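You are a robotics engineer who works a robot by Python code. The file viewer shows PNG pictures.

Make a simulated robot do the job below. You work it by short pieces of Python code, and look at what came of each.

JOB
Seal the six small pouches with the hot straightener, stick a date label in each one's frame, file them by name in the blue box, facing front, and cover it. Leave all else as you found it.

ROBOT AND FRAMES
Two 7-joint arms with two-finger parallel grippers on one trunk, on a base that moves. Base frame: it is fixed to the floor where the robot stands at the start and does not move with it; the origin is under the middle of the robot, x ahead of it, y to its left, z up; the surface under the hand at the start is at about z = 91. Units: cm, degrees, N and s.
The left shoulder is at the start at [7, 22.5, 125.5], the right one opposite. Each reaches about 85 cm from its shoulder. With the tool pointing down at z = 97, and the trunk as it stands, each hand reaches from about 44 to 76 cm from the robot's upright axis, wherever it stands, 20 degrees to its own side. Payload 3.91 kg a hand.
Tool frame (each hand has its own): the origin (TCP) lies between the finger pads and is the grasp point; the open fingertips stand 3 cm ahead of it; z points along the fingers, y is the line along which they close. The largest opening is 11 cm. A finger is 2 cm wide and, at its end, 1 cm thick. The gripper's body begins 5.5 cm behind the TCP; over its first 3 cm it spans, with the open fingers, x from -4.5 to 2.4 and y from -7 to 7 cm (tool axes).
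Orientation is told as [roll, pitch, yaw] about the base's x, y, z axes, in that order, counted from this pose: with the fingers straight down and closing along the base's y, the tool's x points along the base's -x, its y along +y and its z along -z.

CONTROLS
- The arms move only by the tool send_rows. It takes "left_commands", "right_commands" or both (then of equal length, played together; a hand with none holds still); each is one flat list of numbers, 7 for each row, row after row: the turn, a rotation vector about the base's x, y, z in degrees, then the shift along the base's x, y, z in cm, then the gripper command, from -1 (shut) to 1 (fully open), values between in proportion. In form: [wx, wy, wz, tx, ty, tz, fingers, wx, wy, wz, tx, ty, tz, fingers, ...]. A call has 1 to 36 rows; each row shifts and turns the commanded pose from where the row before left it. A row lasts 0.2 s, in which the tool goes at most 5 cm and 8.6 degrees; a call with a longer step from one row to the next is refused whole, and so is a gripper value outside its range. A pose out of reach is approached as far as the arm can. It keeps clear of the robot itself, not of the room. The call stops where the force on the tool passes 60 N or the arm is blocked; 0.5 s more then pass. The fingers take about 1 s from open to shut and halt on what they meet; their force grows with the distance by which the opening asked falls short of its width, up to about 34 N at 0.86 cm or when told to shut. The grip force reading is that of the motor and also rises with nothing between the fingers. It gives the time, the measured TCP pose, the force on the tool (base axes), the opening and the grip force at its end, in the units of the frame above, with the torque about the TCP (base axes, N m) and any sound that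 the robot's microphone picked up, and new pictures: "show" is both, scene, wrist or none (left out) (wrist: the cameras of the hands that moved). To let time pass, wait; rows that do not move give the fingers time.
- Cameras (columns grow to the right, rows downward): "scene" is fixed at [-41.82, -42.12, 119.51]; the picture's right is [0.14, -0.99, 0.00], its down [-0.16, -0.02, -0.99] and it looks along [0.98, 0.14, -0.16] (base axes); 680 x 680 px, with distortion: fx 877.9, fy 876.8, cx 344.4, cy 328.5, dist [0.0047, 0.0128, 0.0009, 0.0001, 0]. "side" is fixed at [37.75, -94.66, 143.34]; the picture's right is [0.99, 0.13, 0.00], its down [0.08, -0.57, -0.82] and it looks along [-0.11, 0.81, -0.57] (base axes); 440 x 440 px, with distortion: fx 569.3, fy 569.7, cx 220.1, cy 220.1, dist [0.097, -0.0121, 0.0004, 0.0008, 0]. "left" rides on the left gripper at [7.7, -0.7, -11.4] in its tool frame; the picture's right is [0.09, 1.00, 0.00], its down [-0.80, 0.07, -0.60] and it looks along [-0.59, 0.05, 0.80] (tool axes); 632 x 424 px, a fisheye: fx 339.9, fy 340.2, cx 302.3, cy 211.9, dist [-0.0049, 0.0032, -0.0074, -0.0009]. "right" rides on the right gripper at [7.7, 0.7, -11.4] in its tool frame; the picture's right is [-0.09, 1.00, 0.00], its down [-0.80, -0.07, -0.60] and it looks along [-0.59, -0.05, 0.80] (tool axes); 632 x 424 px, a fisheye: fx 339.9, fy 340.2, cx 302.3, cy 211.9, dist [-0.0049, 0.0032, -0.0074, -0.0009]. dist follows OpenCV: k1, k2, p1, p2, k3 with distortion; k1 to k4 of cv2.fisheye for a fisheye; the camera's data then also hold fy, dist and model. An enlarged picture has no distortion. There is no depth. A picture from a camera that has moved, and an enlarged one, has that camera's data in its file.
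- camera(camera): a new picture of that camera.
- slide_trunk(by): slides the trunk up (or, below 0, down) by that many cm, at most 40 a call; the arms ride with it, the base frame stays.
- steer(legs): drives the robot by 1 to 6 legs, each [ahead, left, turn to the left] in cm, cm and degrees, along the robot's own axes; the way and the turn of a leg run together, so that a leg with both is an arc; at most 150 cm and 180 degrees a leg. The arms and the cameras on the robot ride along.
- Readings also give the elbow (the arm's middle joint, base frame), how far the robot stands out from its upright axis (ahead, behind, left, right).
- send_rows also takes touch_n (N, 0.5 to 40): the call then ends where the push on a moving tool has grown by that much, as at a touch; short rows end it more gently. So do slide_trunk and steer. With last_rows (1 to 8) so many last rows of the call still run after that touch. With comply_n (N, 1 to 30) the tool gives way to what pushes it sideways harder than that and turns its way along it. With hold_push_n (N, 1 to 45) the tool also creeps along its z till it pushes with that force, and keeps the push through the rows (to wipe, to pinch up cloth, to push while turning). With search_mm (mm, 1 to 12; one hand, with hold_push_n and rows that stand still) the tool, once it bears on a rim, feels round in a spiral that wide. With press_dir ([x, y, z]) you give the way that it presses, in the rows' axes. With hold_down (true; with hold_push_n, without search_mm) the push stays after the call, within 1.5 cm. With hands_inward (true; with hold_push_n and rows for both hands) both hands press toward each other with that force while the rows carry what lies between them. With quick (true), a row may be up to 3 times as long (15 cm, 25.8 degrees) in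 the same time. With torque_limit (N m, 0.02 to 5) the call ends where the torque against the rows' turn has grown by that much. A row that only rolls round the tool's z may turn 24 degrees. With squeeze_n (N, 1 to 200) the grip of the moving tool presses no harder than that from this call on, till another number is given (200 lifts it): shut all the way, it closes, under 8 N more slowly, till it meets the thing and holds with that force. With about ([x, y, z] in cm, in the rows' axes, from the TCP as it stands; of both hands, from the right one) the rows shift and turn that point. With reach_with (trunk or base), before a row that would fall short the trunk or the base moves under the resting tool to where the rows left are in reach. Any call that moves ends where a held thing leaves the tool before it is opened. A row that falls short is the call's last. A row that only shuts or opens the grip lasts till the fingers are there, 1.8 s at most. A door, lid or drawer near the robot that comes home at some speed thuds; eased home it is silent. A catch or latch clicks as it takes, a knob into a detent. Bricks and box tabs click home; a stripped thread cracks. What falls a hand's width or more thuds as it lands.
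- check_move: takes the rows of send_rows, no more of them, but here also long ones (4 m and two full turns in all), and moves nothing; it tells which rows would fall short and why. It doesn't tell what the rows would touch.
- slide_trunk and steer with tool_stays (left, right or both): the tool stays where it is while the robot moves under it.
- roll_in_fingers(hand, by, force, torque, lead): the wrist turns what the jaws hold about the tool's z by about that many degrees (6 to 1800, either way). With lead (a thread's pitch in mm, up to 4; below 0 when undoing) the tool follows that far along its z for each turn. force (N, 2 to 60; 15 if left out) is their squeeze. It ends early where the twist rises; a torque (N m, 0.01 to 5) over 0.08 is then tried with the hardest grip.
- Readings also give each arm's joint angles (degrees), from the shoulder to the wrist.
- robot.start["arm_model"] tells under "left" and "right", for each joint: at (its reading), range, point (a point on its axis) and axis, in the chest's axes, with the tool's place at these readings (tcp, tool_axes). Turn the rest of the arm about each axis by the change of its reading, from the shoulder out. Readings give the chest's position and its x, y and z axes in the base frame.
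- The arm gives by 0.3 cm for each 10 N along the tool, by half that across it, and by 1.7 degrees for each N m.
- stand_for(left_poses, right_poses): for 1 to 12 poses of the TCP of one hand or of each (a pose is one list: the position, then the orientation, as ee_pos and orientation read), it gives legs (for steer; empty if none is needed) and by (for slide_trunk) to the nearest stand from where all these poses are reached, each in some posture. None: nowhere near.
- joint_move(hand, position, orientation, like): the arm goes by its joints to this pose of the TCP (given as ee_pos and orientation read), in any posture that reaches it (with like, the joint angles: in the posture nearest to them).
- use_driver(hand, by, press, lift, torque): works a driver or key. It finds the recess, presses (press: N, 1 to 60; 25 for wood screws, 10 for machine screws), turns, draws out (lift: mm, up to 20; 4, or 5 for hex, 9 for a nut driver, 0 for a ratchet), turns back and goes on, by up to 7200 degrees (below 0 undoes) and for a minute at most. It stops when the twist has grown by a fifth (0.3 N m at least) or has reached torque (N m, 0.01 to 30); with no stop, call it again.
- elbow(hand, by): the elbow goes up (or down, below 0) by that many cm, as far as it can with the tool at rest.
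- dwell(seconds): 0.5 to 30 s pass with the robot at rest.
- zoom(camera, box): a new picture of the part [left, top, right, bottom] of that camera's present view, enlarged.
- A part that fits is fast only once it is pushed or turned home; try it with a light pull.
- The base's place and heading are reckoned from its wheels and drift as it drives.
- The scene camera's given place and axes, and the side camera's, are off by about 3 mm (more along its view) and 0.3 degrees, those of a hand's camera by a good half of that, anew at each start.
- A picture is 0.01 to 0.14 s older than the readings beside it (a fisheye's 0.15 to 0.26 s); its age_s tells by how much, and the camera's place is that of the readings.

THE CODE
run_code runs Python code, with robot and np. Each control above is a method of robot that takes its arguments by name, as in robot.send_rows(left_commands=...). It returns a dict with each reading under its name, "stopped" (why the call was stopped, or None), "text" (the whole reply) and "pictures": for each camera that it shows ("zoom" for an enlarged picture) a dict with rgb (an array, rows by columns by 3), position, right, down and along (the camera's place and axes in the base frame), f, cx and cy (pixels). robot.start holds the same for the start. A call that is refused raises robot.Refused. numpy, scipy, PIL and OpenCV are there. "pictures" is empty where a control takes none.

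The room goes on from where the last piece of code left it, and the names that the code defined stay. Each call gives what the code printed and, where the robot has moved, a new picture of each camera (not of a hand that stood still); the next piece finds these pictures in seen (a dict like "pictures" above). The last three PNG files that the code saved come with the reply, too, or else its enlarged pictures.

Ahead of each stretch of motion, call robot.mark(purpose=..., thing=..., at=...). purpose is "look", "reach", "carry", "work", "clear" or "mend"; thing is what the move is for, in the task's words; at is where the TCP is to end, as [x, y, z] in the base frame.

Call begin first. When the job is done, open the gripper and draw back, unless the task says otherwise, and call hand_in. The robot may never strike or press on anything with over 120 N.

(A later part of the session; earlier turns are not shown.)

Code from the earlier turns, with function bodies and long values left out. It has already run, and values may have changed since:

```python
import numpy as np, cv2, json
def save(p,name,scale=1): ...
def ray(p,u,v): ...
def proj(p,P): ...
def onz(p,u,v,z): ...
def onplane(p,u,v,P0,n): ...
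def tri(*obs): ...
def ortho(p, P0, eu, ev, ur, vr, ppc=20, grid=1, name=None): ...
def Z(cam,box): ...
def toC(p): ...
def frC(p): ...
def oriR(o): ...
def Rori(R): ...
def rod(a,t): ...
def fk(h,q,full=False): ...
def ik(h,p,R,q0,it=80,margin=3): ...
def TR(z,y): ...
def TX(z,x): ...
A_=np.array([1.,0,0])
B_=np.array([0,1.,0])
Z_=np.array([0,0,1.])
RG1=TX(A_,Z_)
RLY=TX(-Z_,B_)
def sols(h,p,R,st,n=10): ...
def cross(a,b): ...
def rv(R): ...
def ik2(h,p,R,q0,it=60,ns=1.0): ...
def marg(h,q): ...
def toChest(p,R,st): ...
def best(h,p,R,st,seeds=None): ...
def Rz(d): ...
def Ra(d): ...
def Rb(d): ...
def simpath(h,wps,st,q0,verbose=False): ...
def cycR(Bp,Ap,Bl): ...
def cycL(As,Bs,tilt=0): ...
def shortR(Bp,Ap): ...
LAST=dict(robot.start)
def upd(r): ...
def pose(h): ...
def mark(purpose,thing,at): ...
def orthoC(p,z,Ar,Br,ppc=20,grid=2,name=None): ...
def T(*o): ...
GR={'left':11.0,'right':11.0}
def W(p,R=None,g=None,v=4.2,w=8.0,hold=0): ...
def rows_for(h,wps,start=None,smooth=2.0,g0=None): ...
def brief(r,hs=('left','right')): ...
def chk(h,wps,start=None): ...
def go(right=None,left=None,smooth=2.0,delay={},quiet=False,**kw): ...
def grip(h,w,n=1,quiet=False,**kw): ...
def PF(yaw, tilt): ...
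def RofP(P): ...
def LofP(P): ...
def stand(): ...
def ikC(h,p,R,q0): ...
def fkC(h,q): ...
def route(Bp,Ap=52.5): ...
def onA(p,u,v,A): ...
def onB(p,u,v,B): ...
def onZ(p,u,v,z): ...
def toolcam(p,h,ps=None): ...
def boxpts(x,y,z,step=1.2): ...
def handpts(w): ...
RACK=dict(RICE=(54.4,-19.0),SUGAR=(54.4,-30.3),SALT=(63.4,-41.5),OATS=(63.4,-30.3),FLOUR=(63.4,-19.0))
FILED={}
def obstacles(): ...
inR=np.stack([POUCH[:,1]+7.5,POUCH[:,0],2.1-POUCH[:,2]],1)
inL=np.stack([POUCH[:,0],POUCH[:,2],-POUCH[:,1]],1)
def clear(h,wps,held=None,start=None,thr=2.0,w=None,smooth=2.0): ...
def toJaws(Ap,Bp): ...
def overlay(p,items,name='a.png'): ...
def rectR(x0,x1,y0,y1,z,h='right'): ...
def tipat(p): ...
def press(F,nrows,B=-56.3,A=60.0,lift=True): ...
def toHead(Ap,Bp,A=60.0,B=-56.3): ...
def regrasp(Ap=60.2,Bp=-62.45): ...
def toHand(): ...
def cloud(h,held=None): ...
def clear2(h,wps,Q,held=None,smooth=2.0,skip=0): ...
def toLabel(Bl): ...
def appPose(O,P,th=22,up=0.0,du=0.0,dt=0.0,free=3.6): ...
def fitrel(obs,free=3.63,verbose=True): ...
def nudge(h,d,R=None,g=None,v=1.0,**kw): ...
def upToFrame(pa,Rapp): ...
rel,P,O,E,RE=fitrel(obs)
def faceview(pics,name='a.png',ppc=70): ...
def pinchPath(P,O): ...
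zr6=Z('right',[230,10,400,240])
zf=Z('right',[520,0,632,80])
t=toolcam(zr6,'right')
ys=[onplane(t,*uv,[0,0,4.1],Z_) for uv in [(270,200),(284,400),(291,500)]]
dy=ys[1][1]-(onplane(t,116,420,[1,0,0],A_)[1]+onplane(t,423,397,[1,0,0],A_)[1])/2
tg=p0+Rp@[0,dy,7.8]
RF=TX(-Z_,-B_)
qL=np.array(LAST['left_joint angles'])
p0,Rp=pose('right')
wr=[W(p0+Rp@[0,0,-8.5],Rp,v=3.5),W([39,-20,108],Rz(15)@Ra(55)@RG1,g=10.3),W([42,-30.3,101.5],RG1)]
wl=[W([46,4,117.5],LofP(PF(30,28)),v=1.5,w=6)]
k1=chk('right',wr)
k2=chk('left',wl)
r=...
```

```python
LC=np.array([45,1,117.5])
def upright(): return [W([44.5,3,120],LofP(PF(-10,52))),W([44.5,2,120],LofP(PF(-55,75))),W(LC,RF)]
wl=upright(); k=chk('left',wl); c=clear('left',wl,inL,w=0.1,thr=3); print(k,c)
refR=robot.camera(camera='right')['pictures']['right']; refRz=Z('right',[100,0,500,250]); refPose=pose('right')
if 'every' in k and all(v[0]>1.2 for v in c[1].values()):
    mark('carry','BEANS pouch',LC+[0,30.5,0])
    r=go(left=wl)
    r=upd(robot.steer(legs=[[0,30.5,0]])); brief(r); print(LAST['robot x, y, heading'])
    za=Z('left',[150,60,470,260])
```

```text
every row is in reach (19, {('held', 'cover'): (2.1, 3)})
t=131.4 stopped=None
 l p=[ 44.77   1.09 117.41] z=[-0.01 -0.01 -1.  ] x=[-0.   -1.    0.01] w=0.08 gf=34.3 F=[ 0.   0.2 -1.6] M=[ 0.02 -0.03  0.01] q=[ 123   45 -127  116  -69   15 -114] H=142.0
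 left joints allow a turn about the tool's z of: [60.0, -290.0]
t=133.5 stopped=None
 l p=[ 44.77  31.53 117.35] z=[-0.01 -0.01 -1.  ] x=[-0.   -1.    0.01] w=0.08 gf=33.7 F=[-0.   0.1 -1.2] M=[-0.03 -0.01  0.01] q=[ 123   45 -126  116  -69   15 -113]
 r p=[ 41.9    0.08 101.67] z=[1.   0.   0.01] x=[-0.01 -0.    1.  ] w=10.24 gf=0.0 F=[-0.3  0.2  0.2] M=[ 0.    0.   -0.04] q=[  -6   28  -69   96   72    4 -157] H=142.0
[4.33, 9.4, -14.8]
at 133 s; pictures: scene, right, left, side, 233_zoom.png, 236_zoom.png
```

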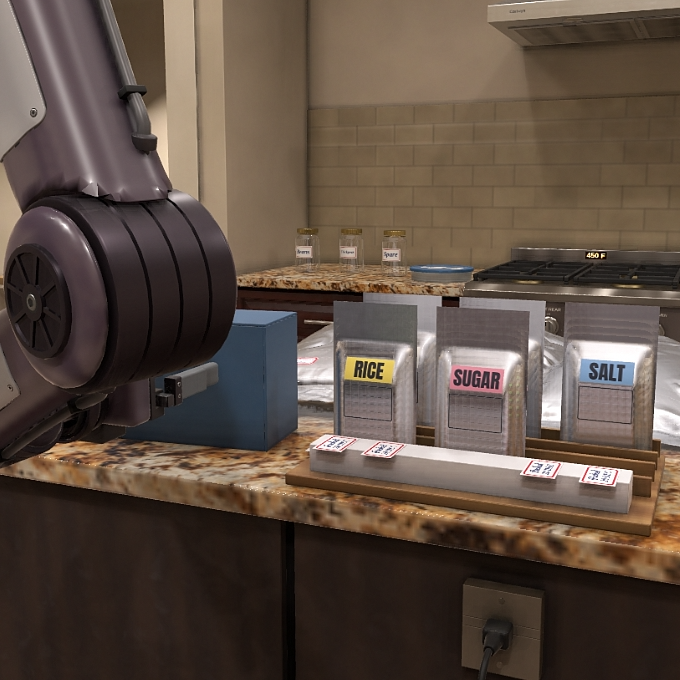

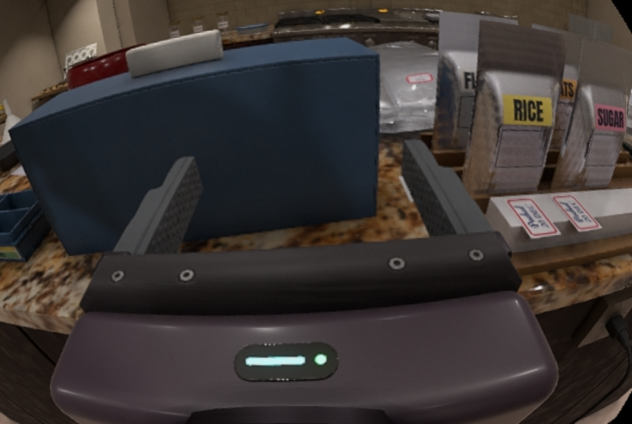

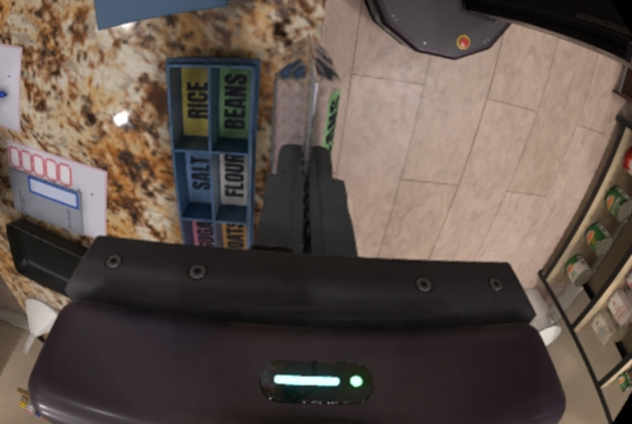

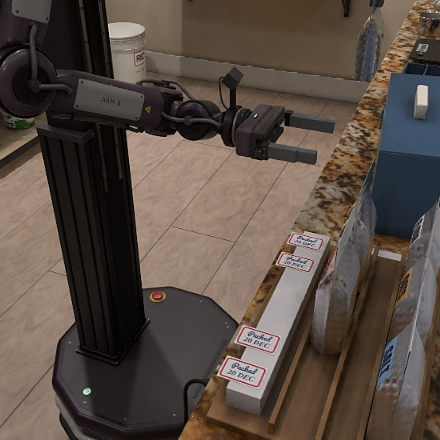

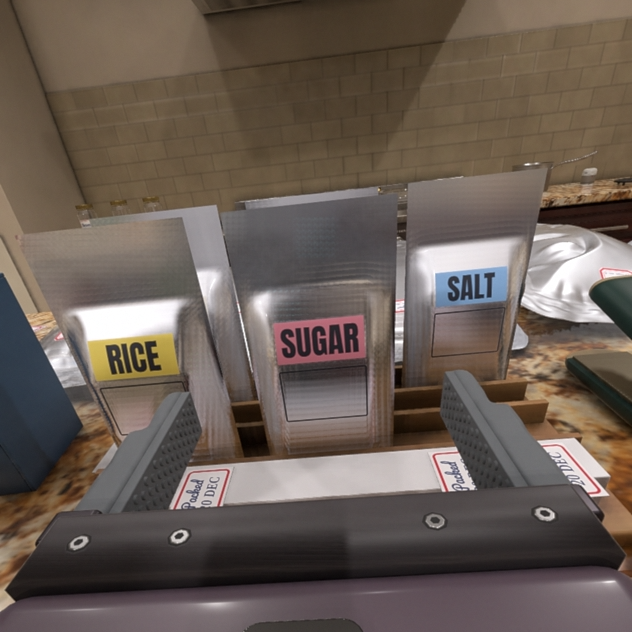

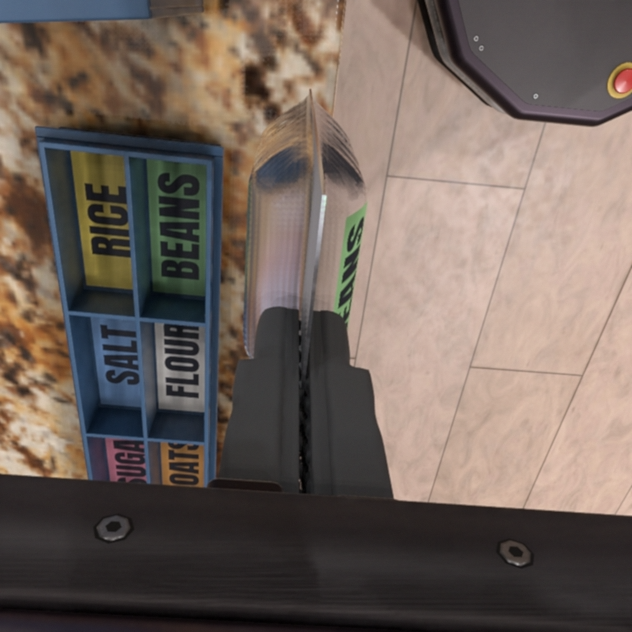

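```python
zb1=Z('left',[155,45,285,255]); zb2=Z('right',[0,170,80,275]); zb3=Z('left',[0,120,130,260])
```

```text
at 133 s; pictures: 238_zoom.png, 239_zoom.png, 240_zoom.png
```

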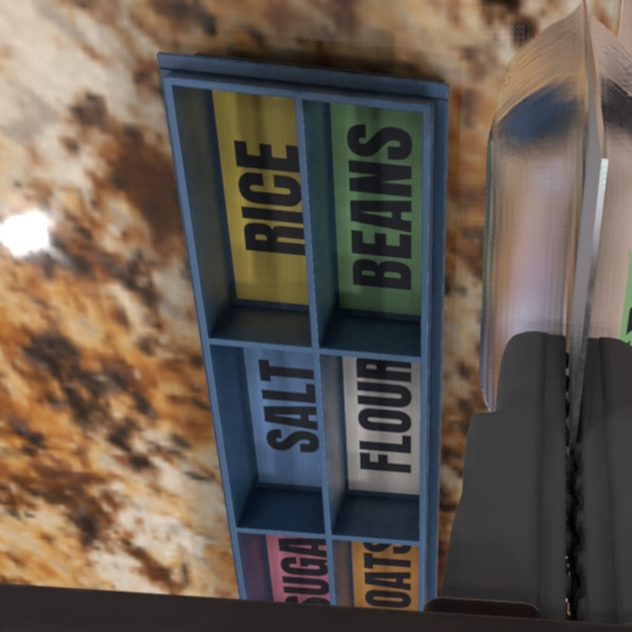

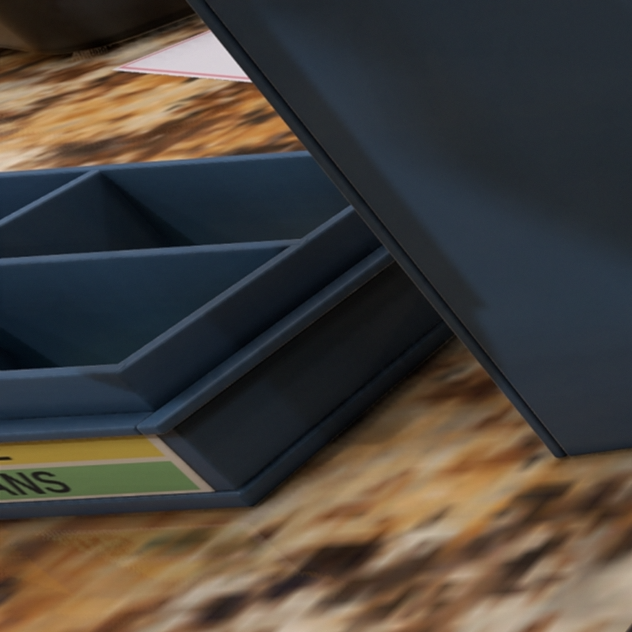

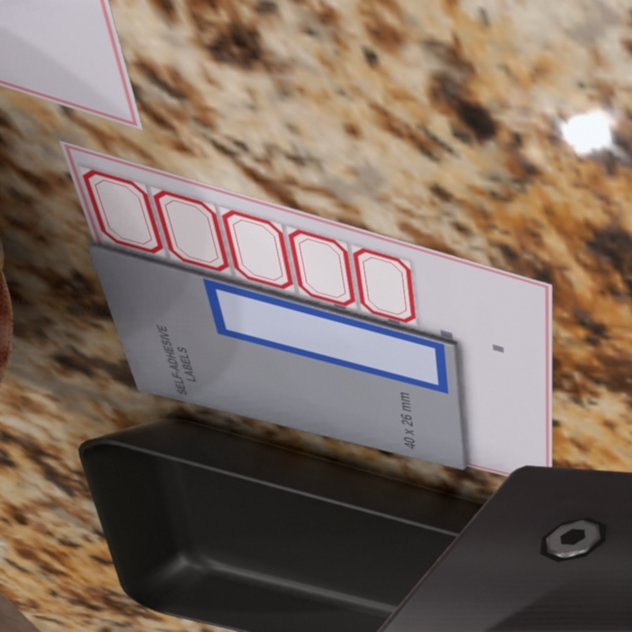

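```python
print('FR rim',T((zb1,434,99),(zb2,123,367)),'mid R',T((zb1,301,88),(zb2,301,240)),'x1 back',T((zb1,205,340),(zb2,95,171)),'ledge FR',T((zb1,448,84),(zb2,155,428)))
for z in (94.8,95.0,95.4):
    print(z,{k:onZ(zb1,*uv,z)[:2] for k,uv in dict(FRin=(424,112),midR=(301,98),BRin=(174,86),x1F=(422,360),x1M=(316,351),x1B=(212,341),x2F=(419,543),x2M=(328,537),x2B=(238,531)).items()})
print('box foot FR',onZ(zb2,248,505,91),'cover foot FL',onZ(zb2,560,457,91))
tl=toolcam(zb1,'left'); print('pouch bottom right corner in tool',onplane(tl,584,-2,[0,0,15.4],Z_),'strip corner',onplane(tl,604,160,[0,0,-0.6],Z_),onplane(tl,604,160,[4.9,0,0],A_))
tz_=toolcam(za,'left'); print(onplane(tz_,310,91,[0,0,15.4],Z_),onplane(tz_,323,196,[0,0,-0.6],Z_))
```

```text
FR rim (array([49.51, 31.08, 94.89]), [0.14, 0.14]) mid R (array([54.09, 31.18, 94.88]), [0.05, 0.05]) x1 back (array([58.88, 41.38, 94.68]), [0.02, 0.02]) ledge FR (array([49.07, 30.83, 93.65]), [0.06, 0.06])
94.8 {'FRin': array([49.75, 31.64]), 'midR': array([54.09, 31.55]), 'BRin': array([58.5 , 31.55]), 'x1F': array([49.88, 41.47]), 'x1M': array([54.3 , 41.43]), 'x1B': array([58.57, 41.33]), 'x2F': array([50.07, 51.38]), 'x2M': array([54.47, 51.36]), 'x2B': array([58.76, 51.35])}
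95.0 {'FRin': array([49.73, 31.59]), 'midR': array([54.04, 31.51]), 'BRin': array([58.42, 31.5 ]), 'x1F': array([49.85, 41.37]), 'x1M': array([54.25, 41.33]), 'x1B': array([58.5 , 41.23]), 'x2F': array([50.05, 51.21]), 'x2M': array([54.42, 51.2 ]), 'x2B': array([58.68, 51.19])}
95.4 {'FRin': array([49.68, 31.51]), 'midR': array([53.94, 31.42]), 'BRin': array([58.27, 31.42]), 'x1F': array([49.8 , 41.16]), 'x1M': array([54.15, 41.12]), 'x1B': array([58.35, 41.03]), 'x2F': array([50.  , 50.89]), 'x2M': array([54.31, 50.88]), 'x2B': array([58.53, 50.87])}
box foot FR [49.45 31.1  91.  ] cover foot FL [50.37 24.49 91.  ]
pouch bottom right corner in tool [ 4.55 -0.01 15.4 ] strip corner [ 4.71 -0.1  -0.6 ] [ 4.9  -0.15 -1.31]
[ 4.55 -0.03 15.4 ] [ 4.71 -0.11 -0.6 ]
at 133 s; pictures: none, as the robot has not moved
```

```python
RFb=Rz(-1.0)@RF
bot=np.array([-0.05,-0.02,15.4])
tg=np.array([51.95,36.45,95.9])-RFb@bot
wl=[W(tg+[-1.5,-0.5,2],RFb),W(tg,RFb,v=1.5)]; print(chk('left',wl+[W(tg-[0,0,4.6])]),clear('left',wl,inL,w=0.1,thr=3))
mark('carry','BEANS pouch',tg-[0,0,4.6])
r=go(left=wl)
zb1=Z('left',[245,5,375,155])
```

```text
every row is in reach (6, {('held', 'box'): (0.4, 5)})
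t=135.2 stopped=None
 l p=[ 51.91  36.28 111.28] z=[ 0.    0.01 -1.  ] x=[-0.02 -1.   -0.01] w=0.08 gf=33.7 F=[-0.4  0.3 -1.7] M=[ 0.01 -0.01  0.03] q=[ 110   44 -126   96  -66   11 -131] H=142.0
 left joints allow a turn about the tool's z of: [50.0, -310.0]
at 135 s; pictures: scene, right, left, side, 243_zoom.png
```

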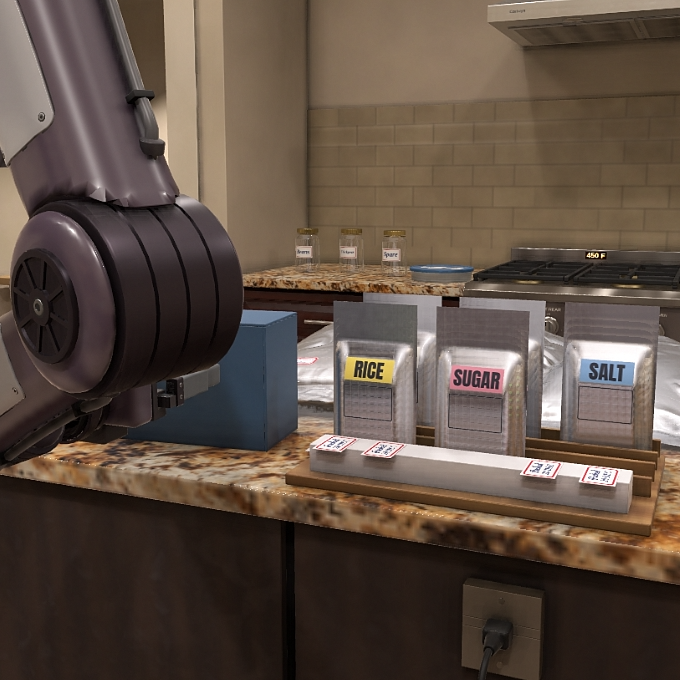

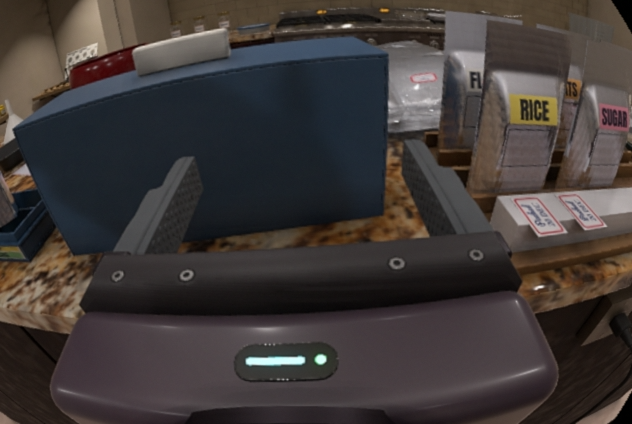

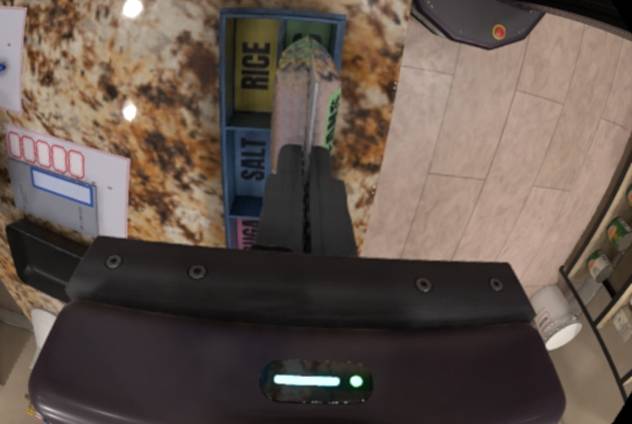

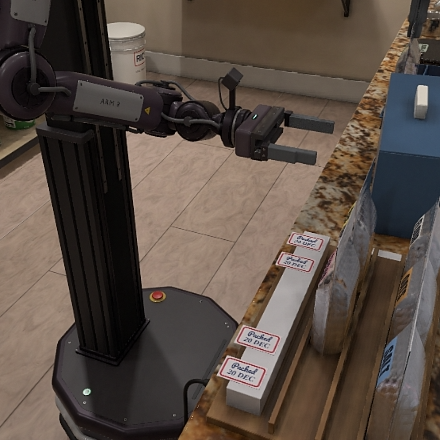

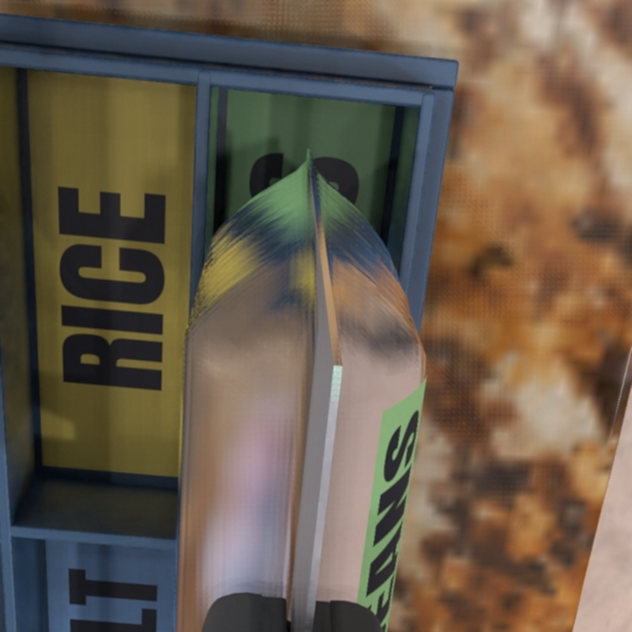

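```python
print('slot right end',onZ(zb1,211,86,94.85),onZ(zb1,421,107,94.85),'pouch corner',onZ(zb1,308,149,95.88),'divider x1 (RICE side)',onZ(zb1,14,527,94.85),onZ(zb1,176,540,94.85))
t=toolcam(zb1,'left'); print(onplane(t,308,149,[0,0,15.4],Z_),onplane(t,337,366,[0,0,-0.6],Z_),t['position'])
print(LAST['robot x, y, heading'],LAST['chest axes'])
zb2=Z('right',[0,150,80,270])
```

```text
slot right end [54.08 30.88 94.85] [49.78 30.94 94.85] pouch corner [52.05 31.73 95.88] divider x1 (RICE side) [58.71 40.58 94.85] [54.65 40.64 94.85]
[ 4.62 -0.17 15.4 ] [ 4.67 -0.18 -0.6 ] [  7.51  -0.91 -11.54]
[4.32, 9.39, -14.8] [[0.9665, -0.2566, -0.0033], [0.2566, 0.9665, -0.0006], [0.0034, -0.0003, 1.0]]
at 135 s; pictures: 245_zoom.png
```

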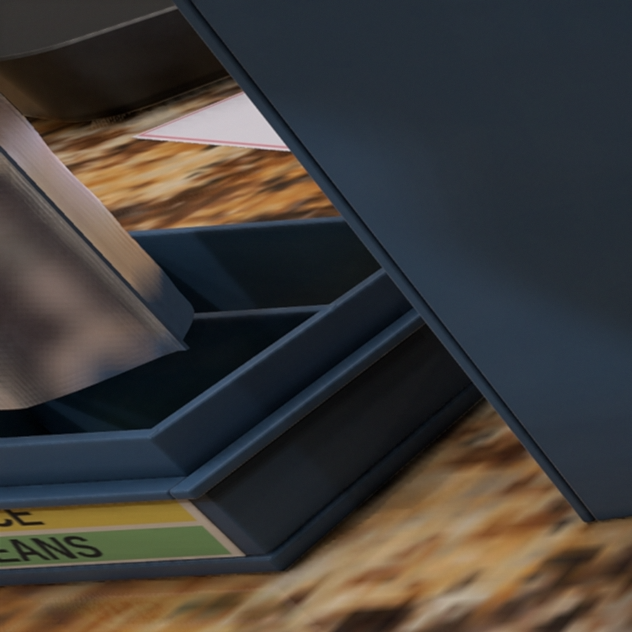

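```python
print(T((zb1,308,149),(zb2,188,348)),T((zb1,436,91),(zb2,152,430)),T((zb1,205,73),(zb2,331,305)))
p0,_=pose('left'); tg=p0+[-0.12,-0.6,0]
r=go(left=[W(tg+[0,0,-0.4],RFb,v=0.6)],smooth=0.7,quiet=True)
r=go(left=[W(pose('left')[0]*[0,0,1]+tg*[1,1,0]-[0,0,4.6],RFb,v=0.5)],smooth=0.5,touch_n=3)
zb1=Z('left',[245,0,375,150])
```

```text
(array([52.07, 31.77, 95.3 ]), [0.05, 0.05]) (array([49.62, 30.58, 94.9 ]), [0.11, 0.11]) (array([54.24, 30.64, 94.83]), [0.05, 0.05])
t=137.2 stopped=stopped in row 3 (left hand): the force on the tool changed by as much as was asked; the commanded pose now lies on the row's line, as far along as the tool got
 l p=[ 51.74  35.48 110.69] z=[-0.01  0.   -1.  ] x=[-0.02 -1.   -0.  ] w=0.08 gf=33.9 F=[ 0.6  0.6 -0.3] M=[-0.03  0.06 -0.01] q=[ 109   43 -126   96  -66   11 -130] H=142.0
 left joints allow a turn about the tool's z of: [50.0, -310.0] | stopped in row 3 (left hand): the force on the tool changed by as much as was asked; the commanded pose now lies on the row's line, as far along as the tool got
 !! left off target by [-0.05 -0.2   4.19]
at 137 s; pictures: scene, left, side, 248_zoom.png
```

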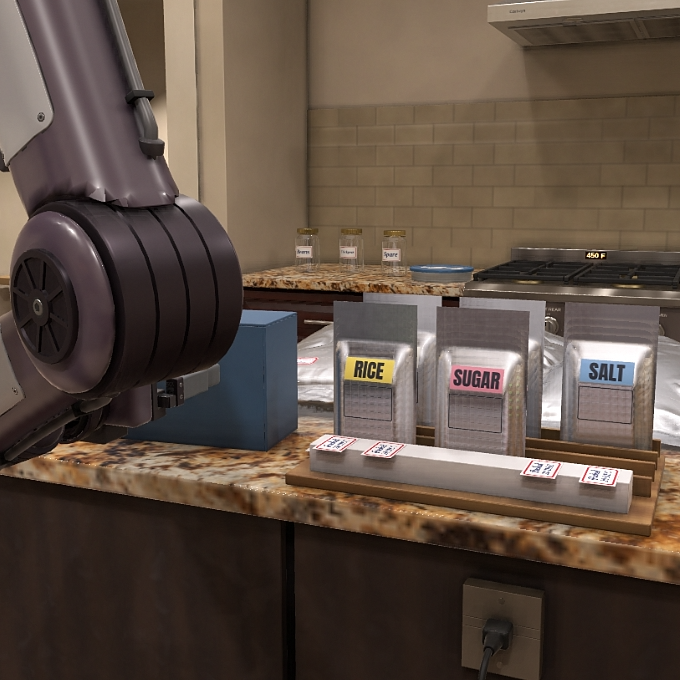

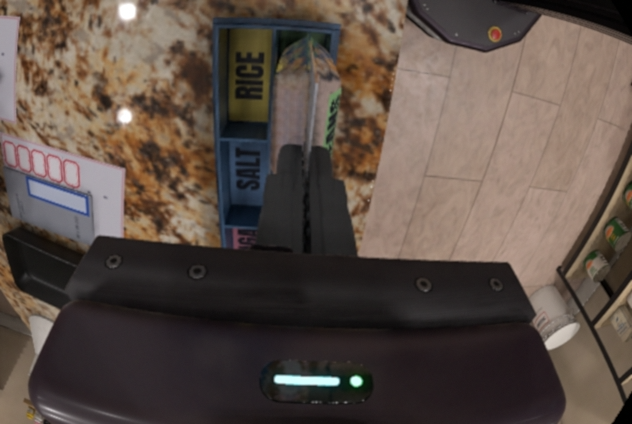

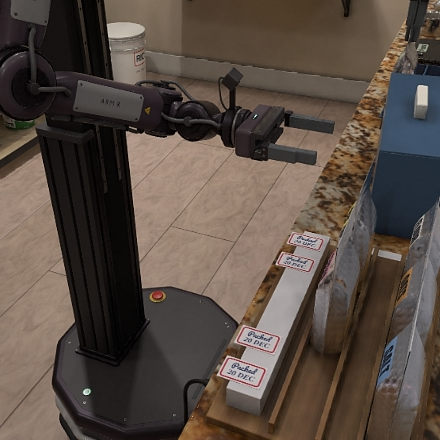

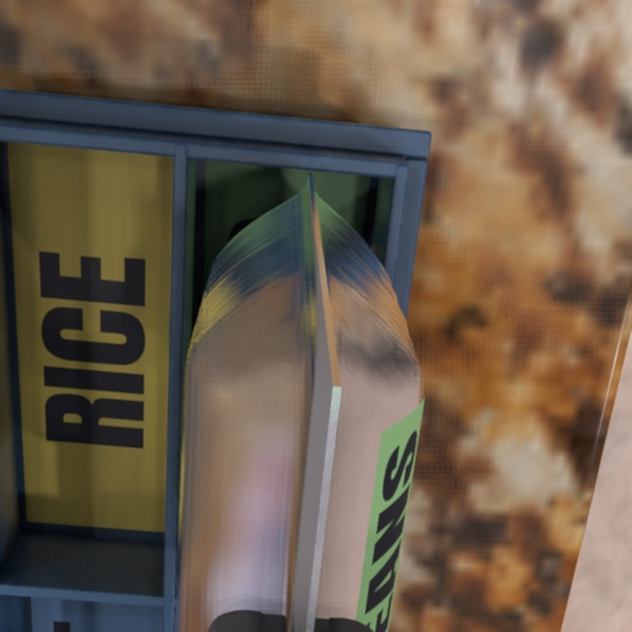

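```python
a,b,c=onZ(zb1,188,158,94.85),onZ(zb1,396,178,94.85),onZ(zb1,311,173,94.85); print(a,b,c)
d=(a+b)/2+[0,0.25,0]-c; d[2]=0; print(d)
p0,_=pose('left')
mark('carry','BEANS pouch',p0+d-[0,0,3.5])
r=go(left=[W(p0+d*0.3+[0,0,0.25],RFb,v=0.4),W(p0+d+[0,0,0.25],RFb,v=0.4)],smooth=0.3,quiet=True)
def down(h,dz,v=0.5,F=3.0):
    n=int(np.ceil(dz/v)); g=float(np.clip(GR[h]/5.5-1,-1,1))
    r=upd(robot.send_rows(**{h+'_commands':[0,0,0,0,0,-dz/n,g]*n},touch_n=F)); brief(r,[h]); return r
r=down('left',4.2)
zb1=Z('left',[245,0,375,150])
```

```text
[54.12 30.83 94.85] [49.81 30.9  94.85] [51.58 30.93 94.85]
[0.39 0.19 0.  ]
t=138.8 stopped=stopped in row 3 (left hand): the force on the tool changed by as much as was asked; the commanded pose now lies on the row's line, as far along as the tool got
 l p=[ 52.33  35.84 110.61] z=[-0.   -0.01 -1.  ] x=[-0.02 -1.    0.01] w=0.08 gf=33.5 F=[-1.3  1.2  0.1] M=[0.01 0.03 0.03] q=[ 108   43 -126   95  -66   11 -131] H=142.0
 left joints allow a turn about the tool's z of: [50.0, -310.0] | stopped in row 3 (left hand): the force on the tool changed by as much as was asked; the commanded pose now lies on the row's line, as far along as the tool got
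at 139 s; pictures: scene, left, side, 252_zoom.png
```

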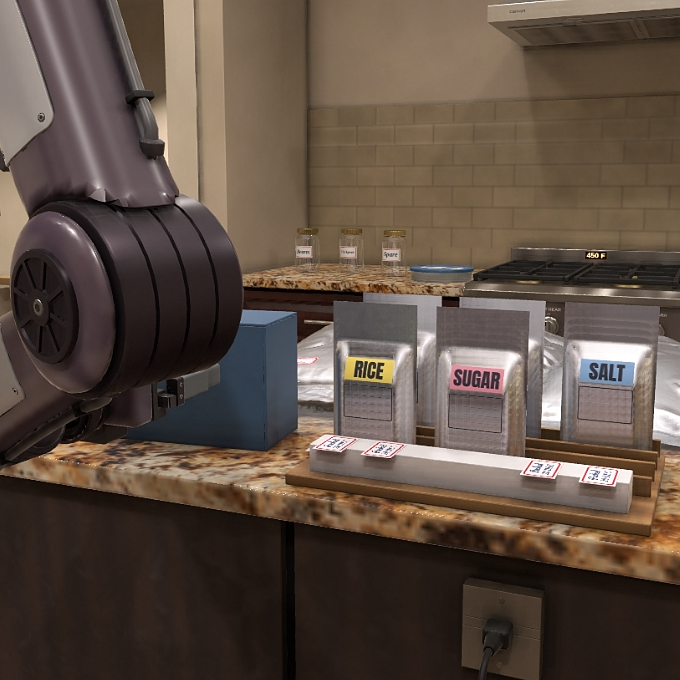

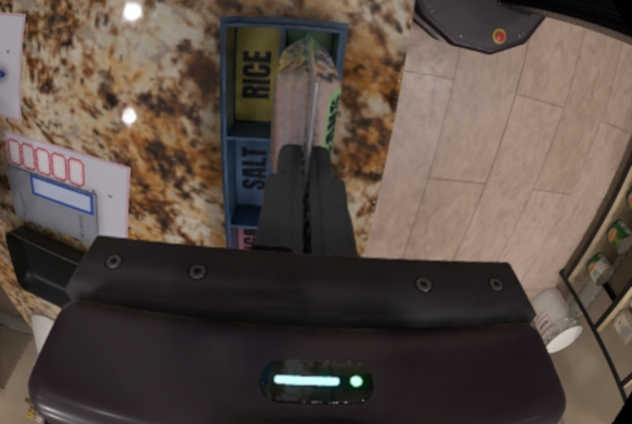

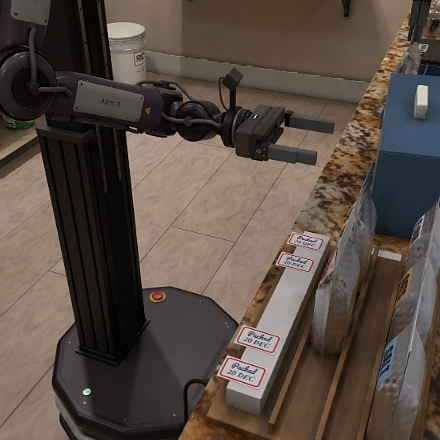

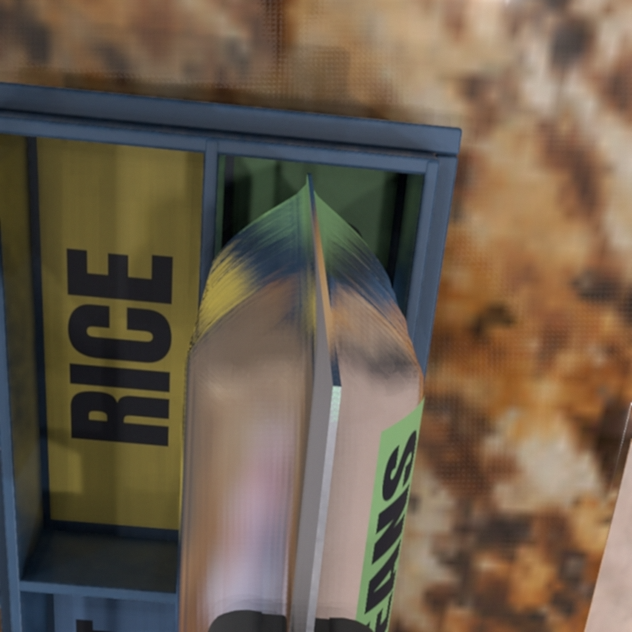

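```python
def rel(h,ds,**kw):
    g=float(np.clip(GR[h]/5.5-1,-1,1)); cmd=[]
    for d in ds: cmd+=[0,0,0]+[float(x) for x in frC(d)]+[g]
    r=upd(robot.send_rows(**{h+'_commands':cmd},**kw)); return r
a,b,c=onZ(zb1,217,154,94.85),onZ(zb1,425,174,94.85),onZ(zb1,310,174,94.85); d=(a+b)/2+[0,0.25,0]-c; d[2]=0; print(a,b,c,d)
r=rel('left',[[0,0,0.2],d,[0,0,0]])
r=down('left',4.2)
zb1=Z('left',[245,0,375,150])
```

```text
[54.   30.8  94.85] [49.71 30.87 94.85] [52.07 31.03 94.85] [-0.22  0.06  0.  ]
t=142.1 stopped=stopped in row 9 (left hand): the force on the tool changed by as much as was asked; the commanded pose now lies on the row's line, as far along as the tool got
 l p=[ 52.11  35.82 107.23] z=[-0.   -0.01 -1.  ] x=[-0.02 -1.    0.01] w=0.08 gf=34.1 F=[ 0.4 -0.5 -0.4] M=[ 0.    0.02 -0.04] q=[ 104   42 -126   94  -62    8 -131] H=142.0
 left joints allow a turn about the tool's z of: [50.0, -310.0] | stopped in row 9 (left hand): the force on the tool changed by as much as was asked; the commanded pose now lies on the row's line, as far along as the tool got
at 142 s; pictures: scene, left, side, 256_zoom.png
```

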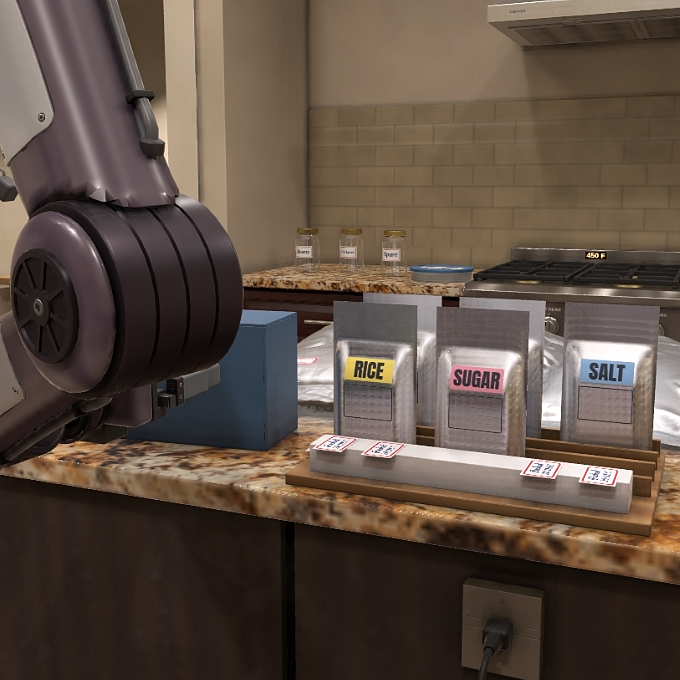

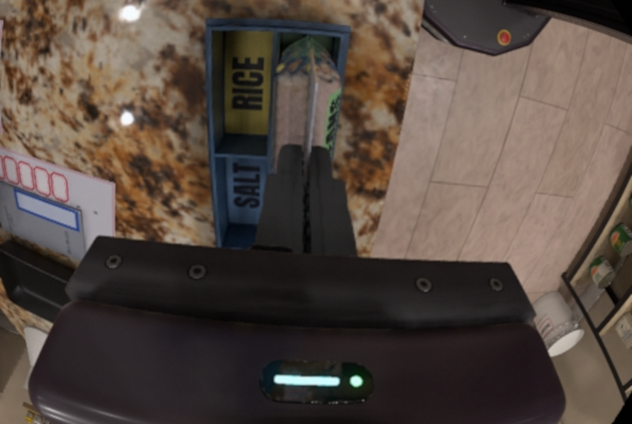

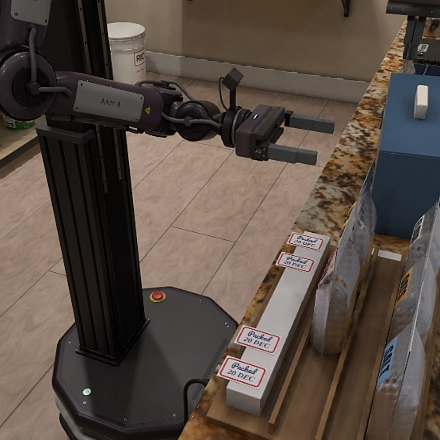

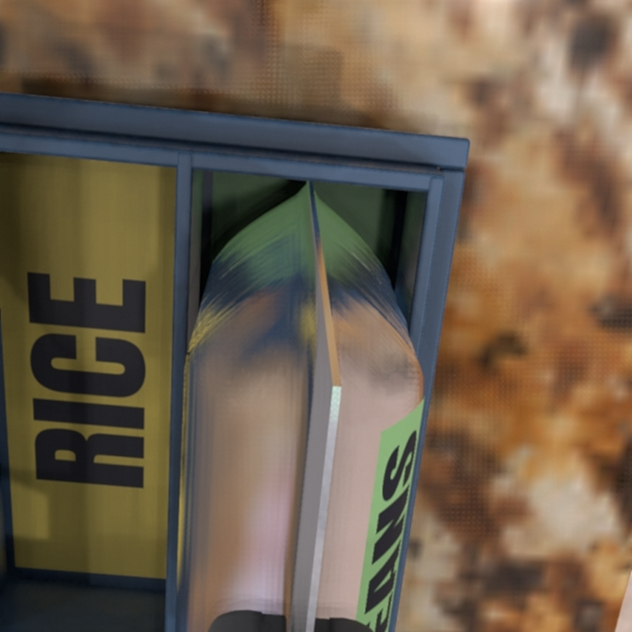

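```python
FILED['BEANS']=(52.0,35.8)
PH=PF(30,-0.3); OH=np.array([44.5,-4,114.0]); LW=OH+PH@[0,9,0]
def baseC(): x,y,h=LAST['robot x, y, heading']; return toC([x,y,0])[:2],h+15
BASE0=np.array([toC([-3.52,-19.68,0])[0],toC([-3.52,-19.68,0])[1],0.3]); print(BASE0,baseC())
def leftBack():
    p0,R=pose('left'); dB=baseC()[0][1]-BASE0[1]
    return [W(p0+[0,0,5.5],R,g=2.6,v=3),W([45,dB+5,118],LofP(PF(-45,62))),W(LW+[0,dB,0],LofP(PH))]
mark('clear','BEANS pouch',pose('left')[0]+[0,0,5.5])
r=grip('left',2.6,quiet=True)
wl=leftBack(); k=chk('left',wl); c=clear('left',wl); print(k,c)
def driveTo(A,B,hd):
    (a,b),h=baseC(); d=Rz(-h)@[A-a,B-b,0]
    r=upd(robot.steer(legs=[[float(d[0]),float(d[1]),float(hd-h) if abs(hd-h)>0.25 else 0.0]])); r2=upd(robot.dwell(seconds=0.5)); print('stop',r['stopped'],'base',baseC())
if 'every' in k:
    r=go(left=wl)
    mark('reach','SUGAR pouch',[42,-30.3,101.6])
    driveTo(*BASE0)
    nowR=Z('right',[100,0,500,250]); print(pose('right')[0],refPose[0])
```

```text
[  1.69 -19.92   0.3 ] (array([ 1.74, 10.19]), 0.1999999999999993)
every row is in reach (23, {('fing', 'BEANStop'): (0.9, 0)})
t=148.2 stopped=None
 l p=[ 40.17  34.11 114.1 ] z=[ 0.5  -0.87  0.01] x=[ 0.87  0.5  -0.01] w=2.56 gf=0.0 F=[ 0.9 -1.1 -0.3] M=[-0.02  0.04  0.02] q=[  70   88 -130  113   38   43  -28] H=141.9
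 left joints allow a turn about the tool's z of: [140.0, -200.0]
stop None base (array([  1.72, -19.31]), 0.40000000000000036)
[ 42.02 -29.5  101.7 ] [ 42.   -30.21 101.68]
at 151 s; pictures: scene, right, left, side, 263_zoom.png
```

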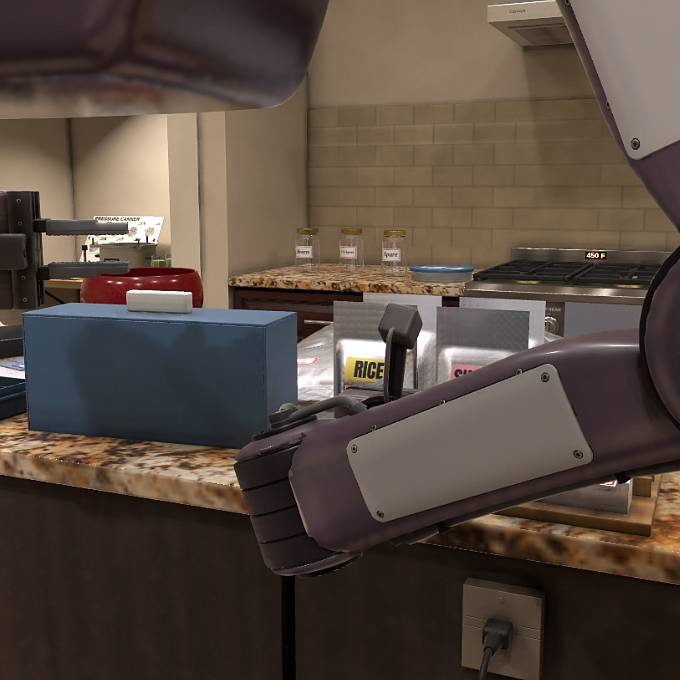

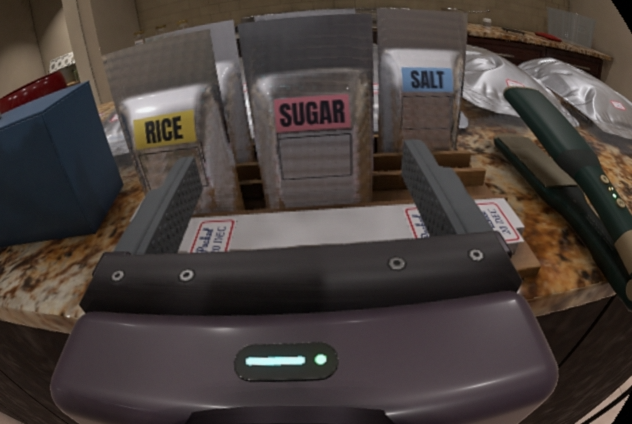

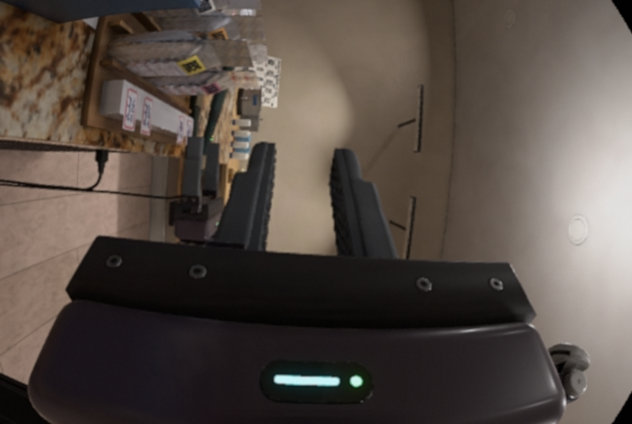

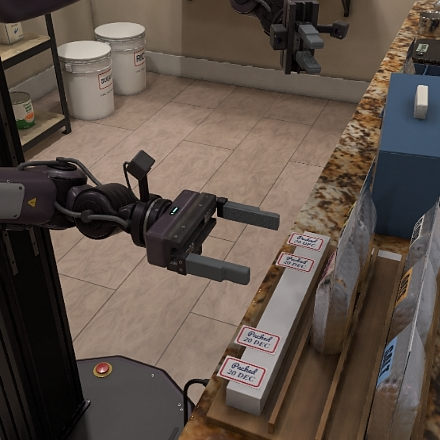

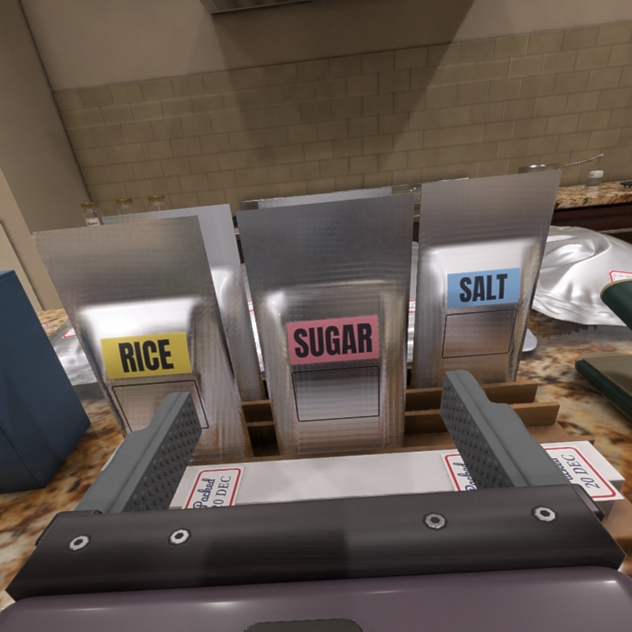

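```python
for nm,(f,a,b,v) in dict(sTL=(onA,(222,212),(238,210),54.4),sTR=(onA,(399,195),(415,193),54.4),saltTR=(onA,(546,168),(561,170),63.4),l2=(onZ,(234,462),(245,463),94.9),l6=(onZ,(575,439),(586,442),94.9),plate=(onZ,(573,356),(583,360),92.85),rTL=(onA,(21,233),(35,231),54.4)).items():
    print(nm,f(refRz,*a,v),f(nowR,*b,v))
```

```text
sTL [ 54.4  -25.76 107.98] [ 54.4  -25.68 108.01]
sTR [ 54.4  -34.89 107.9 ] [ 54.4  -34.69 107.91]
saltTR [ 63.4  -46.09 108.03] [ 63.4  -45.92 107.78]
l2 [ 50.32 -24.25  94.9 ] [ 50.29 -24.01  94.9 ]
l6 [ 50.26 -45.11  94.9 ] [ 50.13 -44.54  94.9 ]
plate [ 66.64 -53.65  92.85] [ 65.78 -52.8   92.85]
rTL [ 54.4  -14.81 107.99] [ 54.4  -14.68 108.06]
at 151 s; pictures: none, as the robot has not moved
```

```python
OFF=np.array([-0.1,0.2,0])
def go(right=None,left=None,smooth=2.0,delay={},quiet=False,shift={},**kw):
    rows={}
    for h,w in (('right',right),('left',left)):
        if w:
            g0=GR[h]; p,R=pose(h); rows[h],GR[h]=rows_for(h,w,smooth=smooth,start=(p+shift.get(h,0),R))
            if delay.get(h): rows[h]=np.vstack([np.tile([0,0,0,0,0,0,np.clip(g0/5.5-1,-1,1)],(delay[h],1)),rows[h]])
    n=max(len(x) for x in rows.values())
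    for h in rows:
        x=rows[h]; rows[h]=np.vstack([x,np.tile([0,0,0,0,0,0,x[-1,6]],(n-len(x),1))])
    m=int(np.ceil(n/36)); step=int(np.ceil(n/m))
    for i in range(0,n,step):
        r=upd(robot.send_rows(**{h+'_commands':[float(c) for c in rows[h][i:i+step].ravel()] for h in rows},**kw))
        if r['stopped']: break
    if not quiet or r['stopped']: brief(r,list(rows))
    elif 'heard' in r['text']: print([l for l in r['text'].split('\n') if 'heard' in l])
    for h,w in (('right',right),('left',left)):
        if w and np.linalg.norm(pose(h)[0]-w[-1]['p'])>0.45: print(' !! %s off target by'%h,pose(h)[0]-w[-1]['p'])
    return r
def brief(r,hs=('left','right')):
    s='t=%.1f'%r['time']+(' STOP '+r['stopped'][:70] if r['stopped'] else '')
    for h in hs:
        p,R=pose(h); s+=' | %s p=%s w=%.2f gf=%.0f F=%s q=%s'%(h[0],p,LAST[h+'_grip_width'],LAST[h+'_gripper_force'],toC(LAST[h+'_ft_force']).round(1),np.round(LAST[h+'_joint angles']).astype(int))
    known=('time','left_','right_','trunk travel','robot x','stands out','chest ','left joints','right joints','stopped')
    ex=[l for l in r['text'].split('\n') if l.strip() and not l.startswith(known)]
    print(s+(' '+' | '.join(ex) if ex else ''))
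def lieP(): return np.array([60.25,-62.75,94.95])+OFF
def carryPath(A,B,via):
    L_=lieP()
    return [W([A-2.1,B,105.6],RG1,v=2.5)]+via+[W([54,-60,111]+OFF,Rz(25)@Rb(45)@RG1),W([59.5,-69,103.5]+OFF,Rz(-8)@RLY),W([60.3,-68.7,96.0]+OFF,RLY,v=3.5),W(L_+[0,0,0.6],RLY,v=2.2),W(L_,RLY,v=0.5)]
def takeAndLay(name,A,B,via):
    app=[W([min(A-8,max(pose('right')[0][0]+2,45)),B,100.5],RG1,g=10.3,v=2.5),W([A-2.1,B,100.4],RG1,v=2.2)]
    RACK.pop(name,None); cp=carryPath(A,B,via)
    k=chk('right',app+cp); c=clear('right',cp[:-2],inR,start=(app[-1]['p'],RG1),w=9.2,thr=1.6,smooth=1.5); c0=clear('right',app,thr=1.0); print(k,c0,c)
    return 'every' in k,app,cp
def doTake(name,app,cp):
    mark('reach',name+' pouch',app[-1]['p']); r=go(right=app,smooth=1.5,quiet=True)
    mark('work',name+' pouch',app[-1]['p']); r=grip('right',0,squeeze_n=18)
    if not 9.0<LAST['right_grip_width']<9.35: print('odd grip'); return False
    mark('carry',name+' pouch',cp[-1]['p']); r=go(right=cp,smooth=1.5); return True
ok,app,cp=takeAndLay('SUGAR',54.35,-30.3,[W([51.5,-45,110.5],Rb(12)@RG1)])
```

```text
every row is in reach (7, {('fing', 'RICE'): (0.4, 4), ('fing', 'RICEtop'): (0.4, 6), ('body', 'bar'): (0.9, 6)}) (24, {('fing', 'RICE'): (0.7, 1), ('fing', 'RICEtop'): (1.0, 1), ('body', 'bar'): (1.3, 0), ('held', 'counter'): (1.2, 23), ('held', 'rack'): (0.0, 0), ('held', 'head'): (1.4, 21)})
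at 151 s; pictures: scene, side
```

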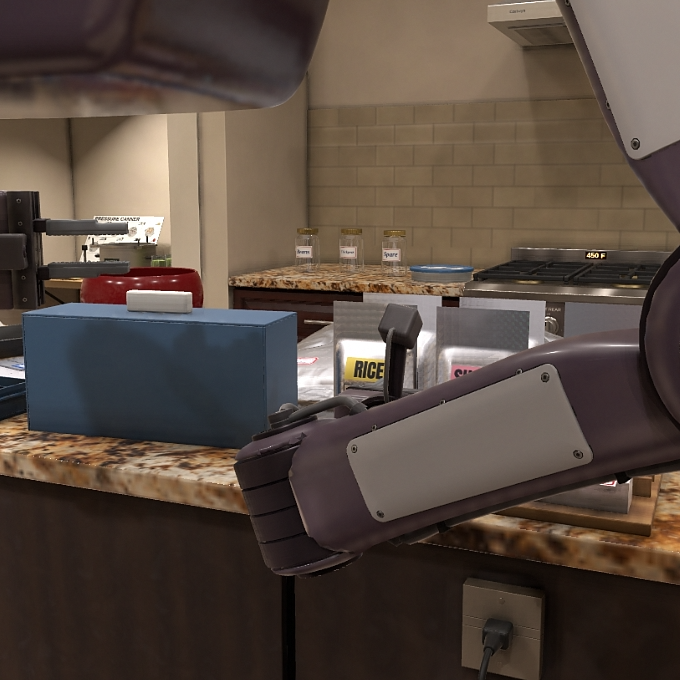

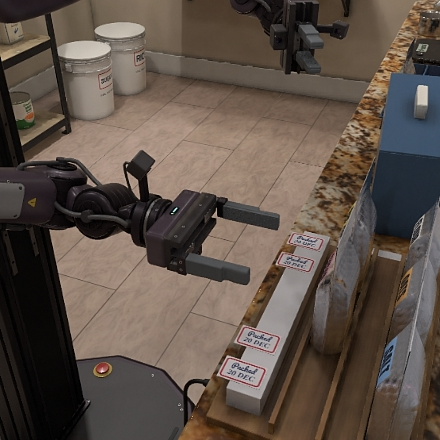

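```python
if doTake('SUGAR',app,cp):
    za=Z('left',[165,85,245,165])
```

```text
t=154.2 | r p=[ 52.24 -30.35 100.16] w=9.17 gf=17 F=[ 0.3 -0.4  0.1] q=[   4   23  -63   84   62   -1 -152]
t=160.2 | r p=[ 60.39 -62.72  95.11] w=9.17 gf=16 F=[1.  0.2 0.9] q=[  77   32 -126   34  -53   28 -165]
at 160 s; pictures: scene, right, side, 270_zoom.png
```

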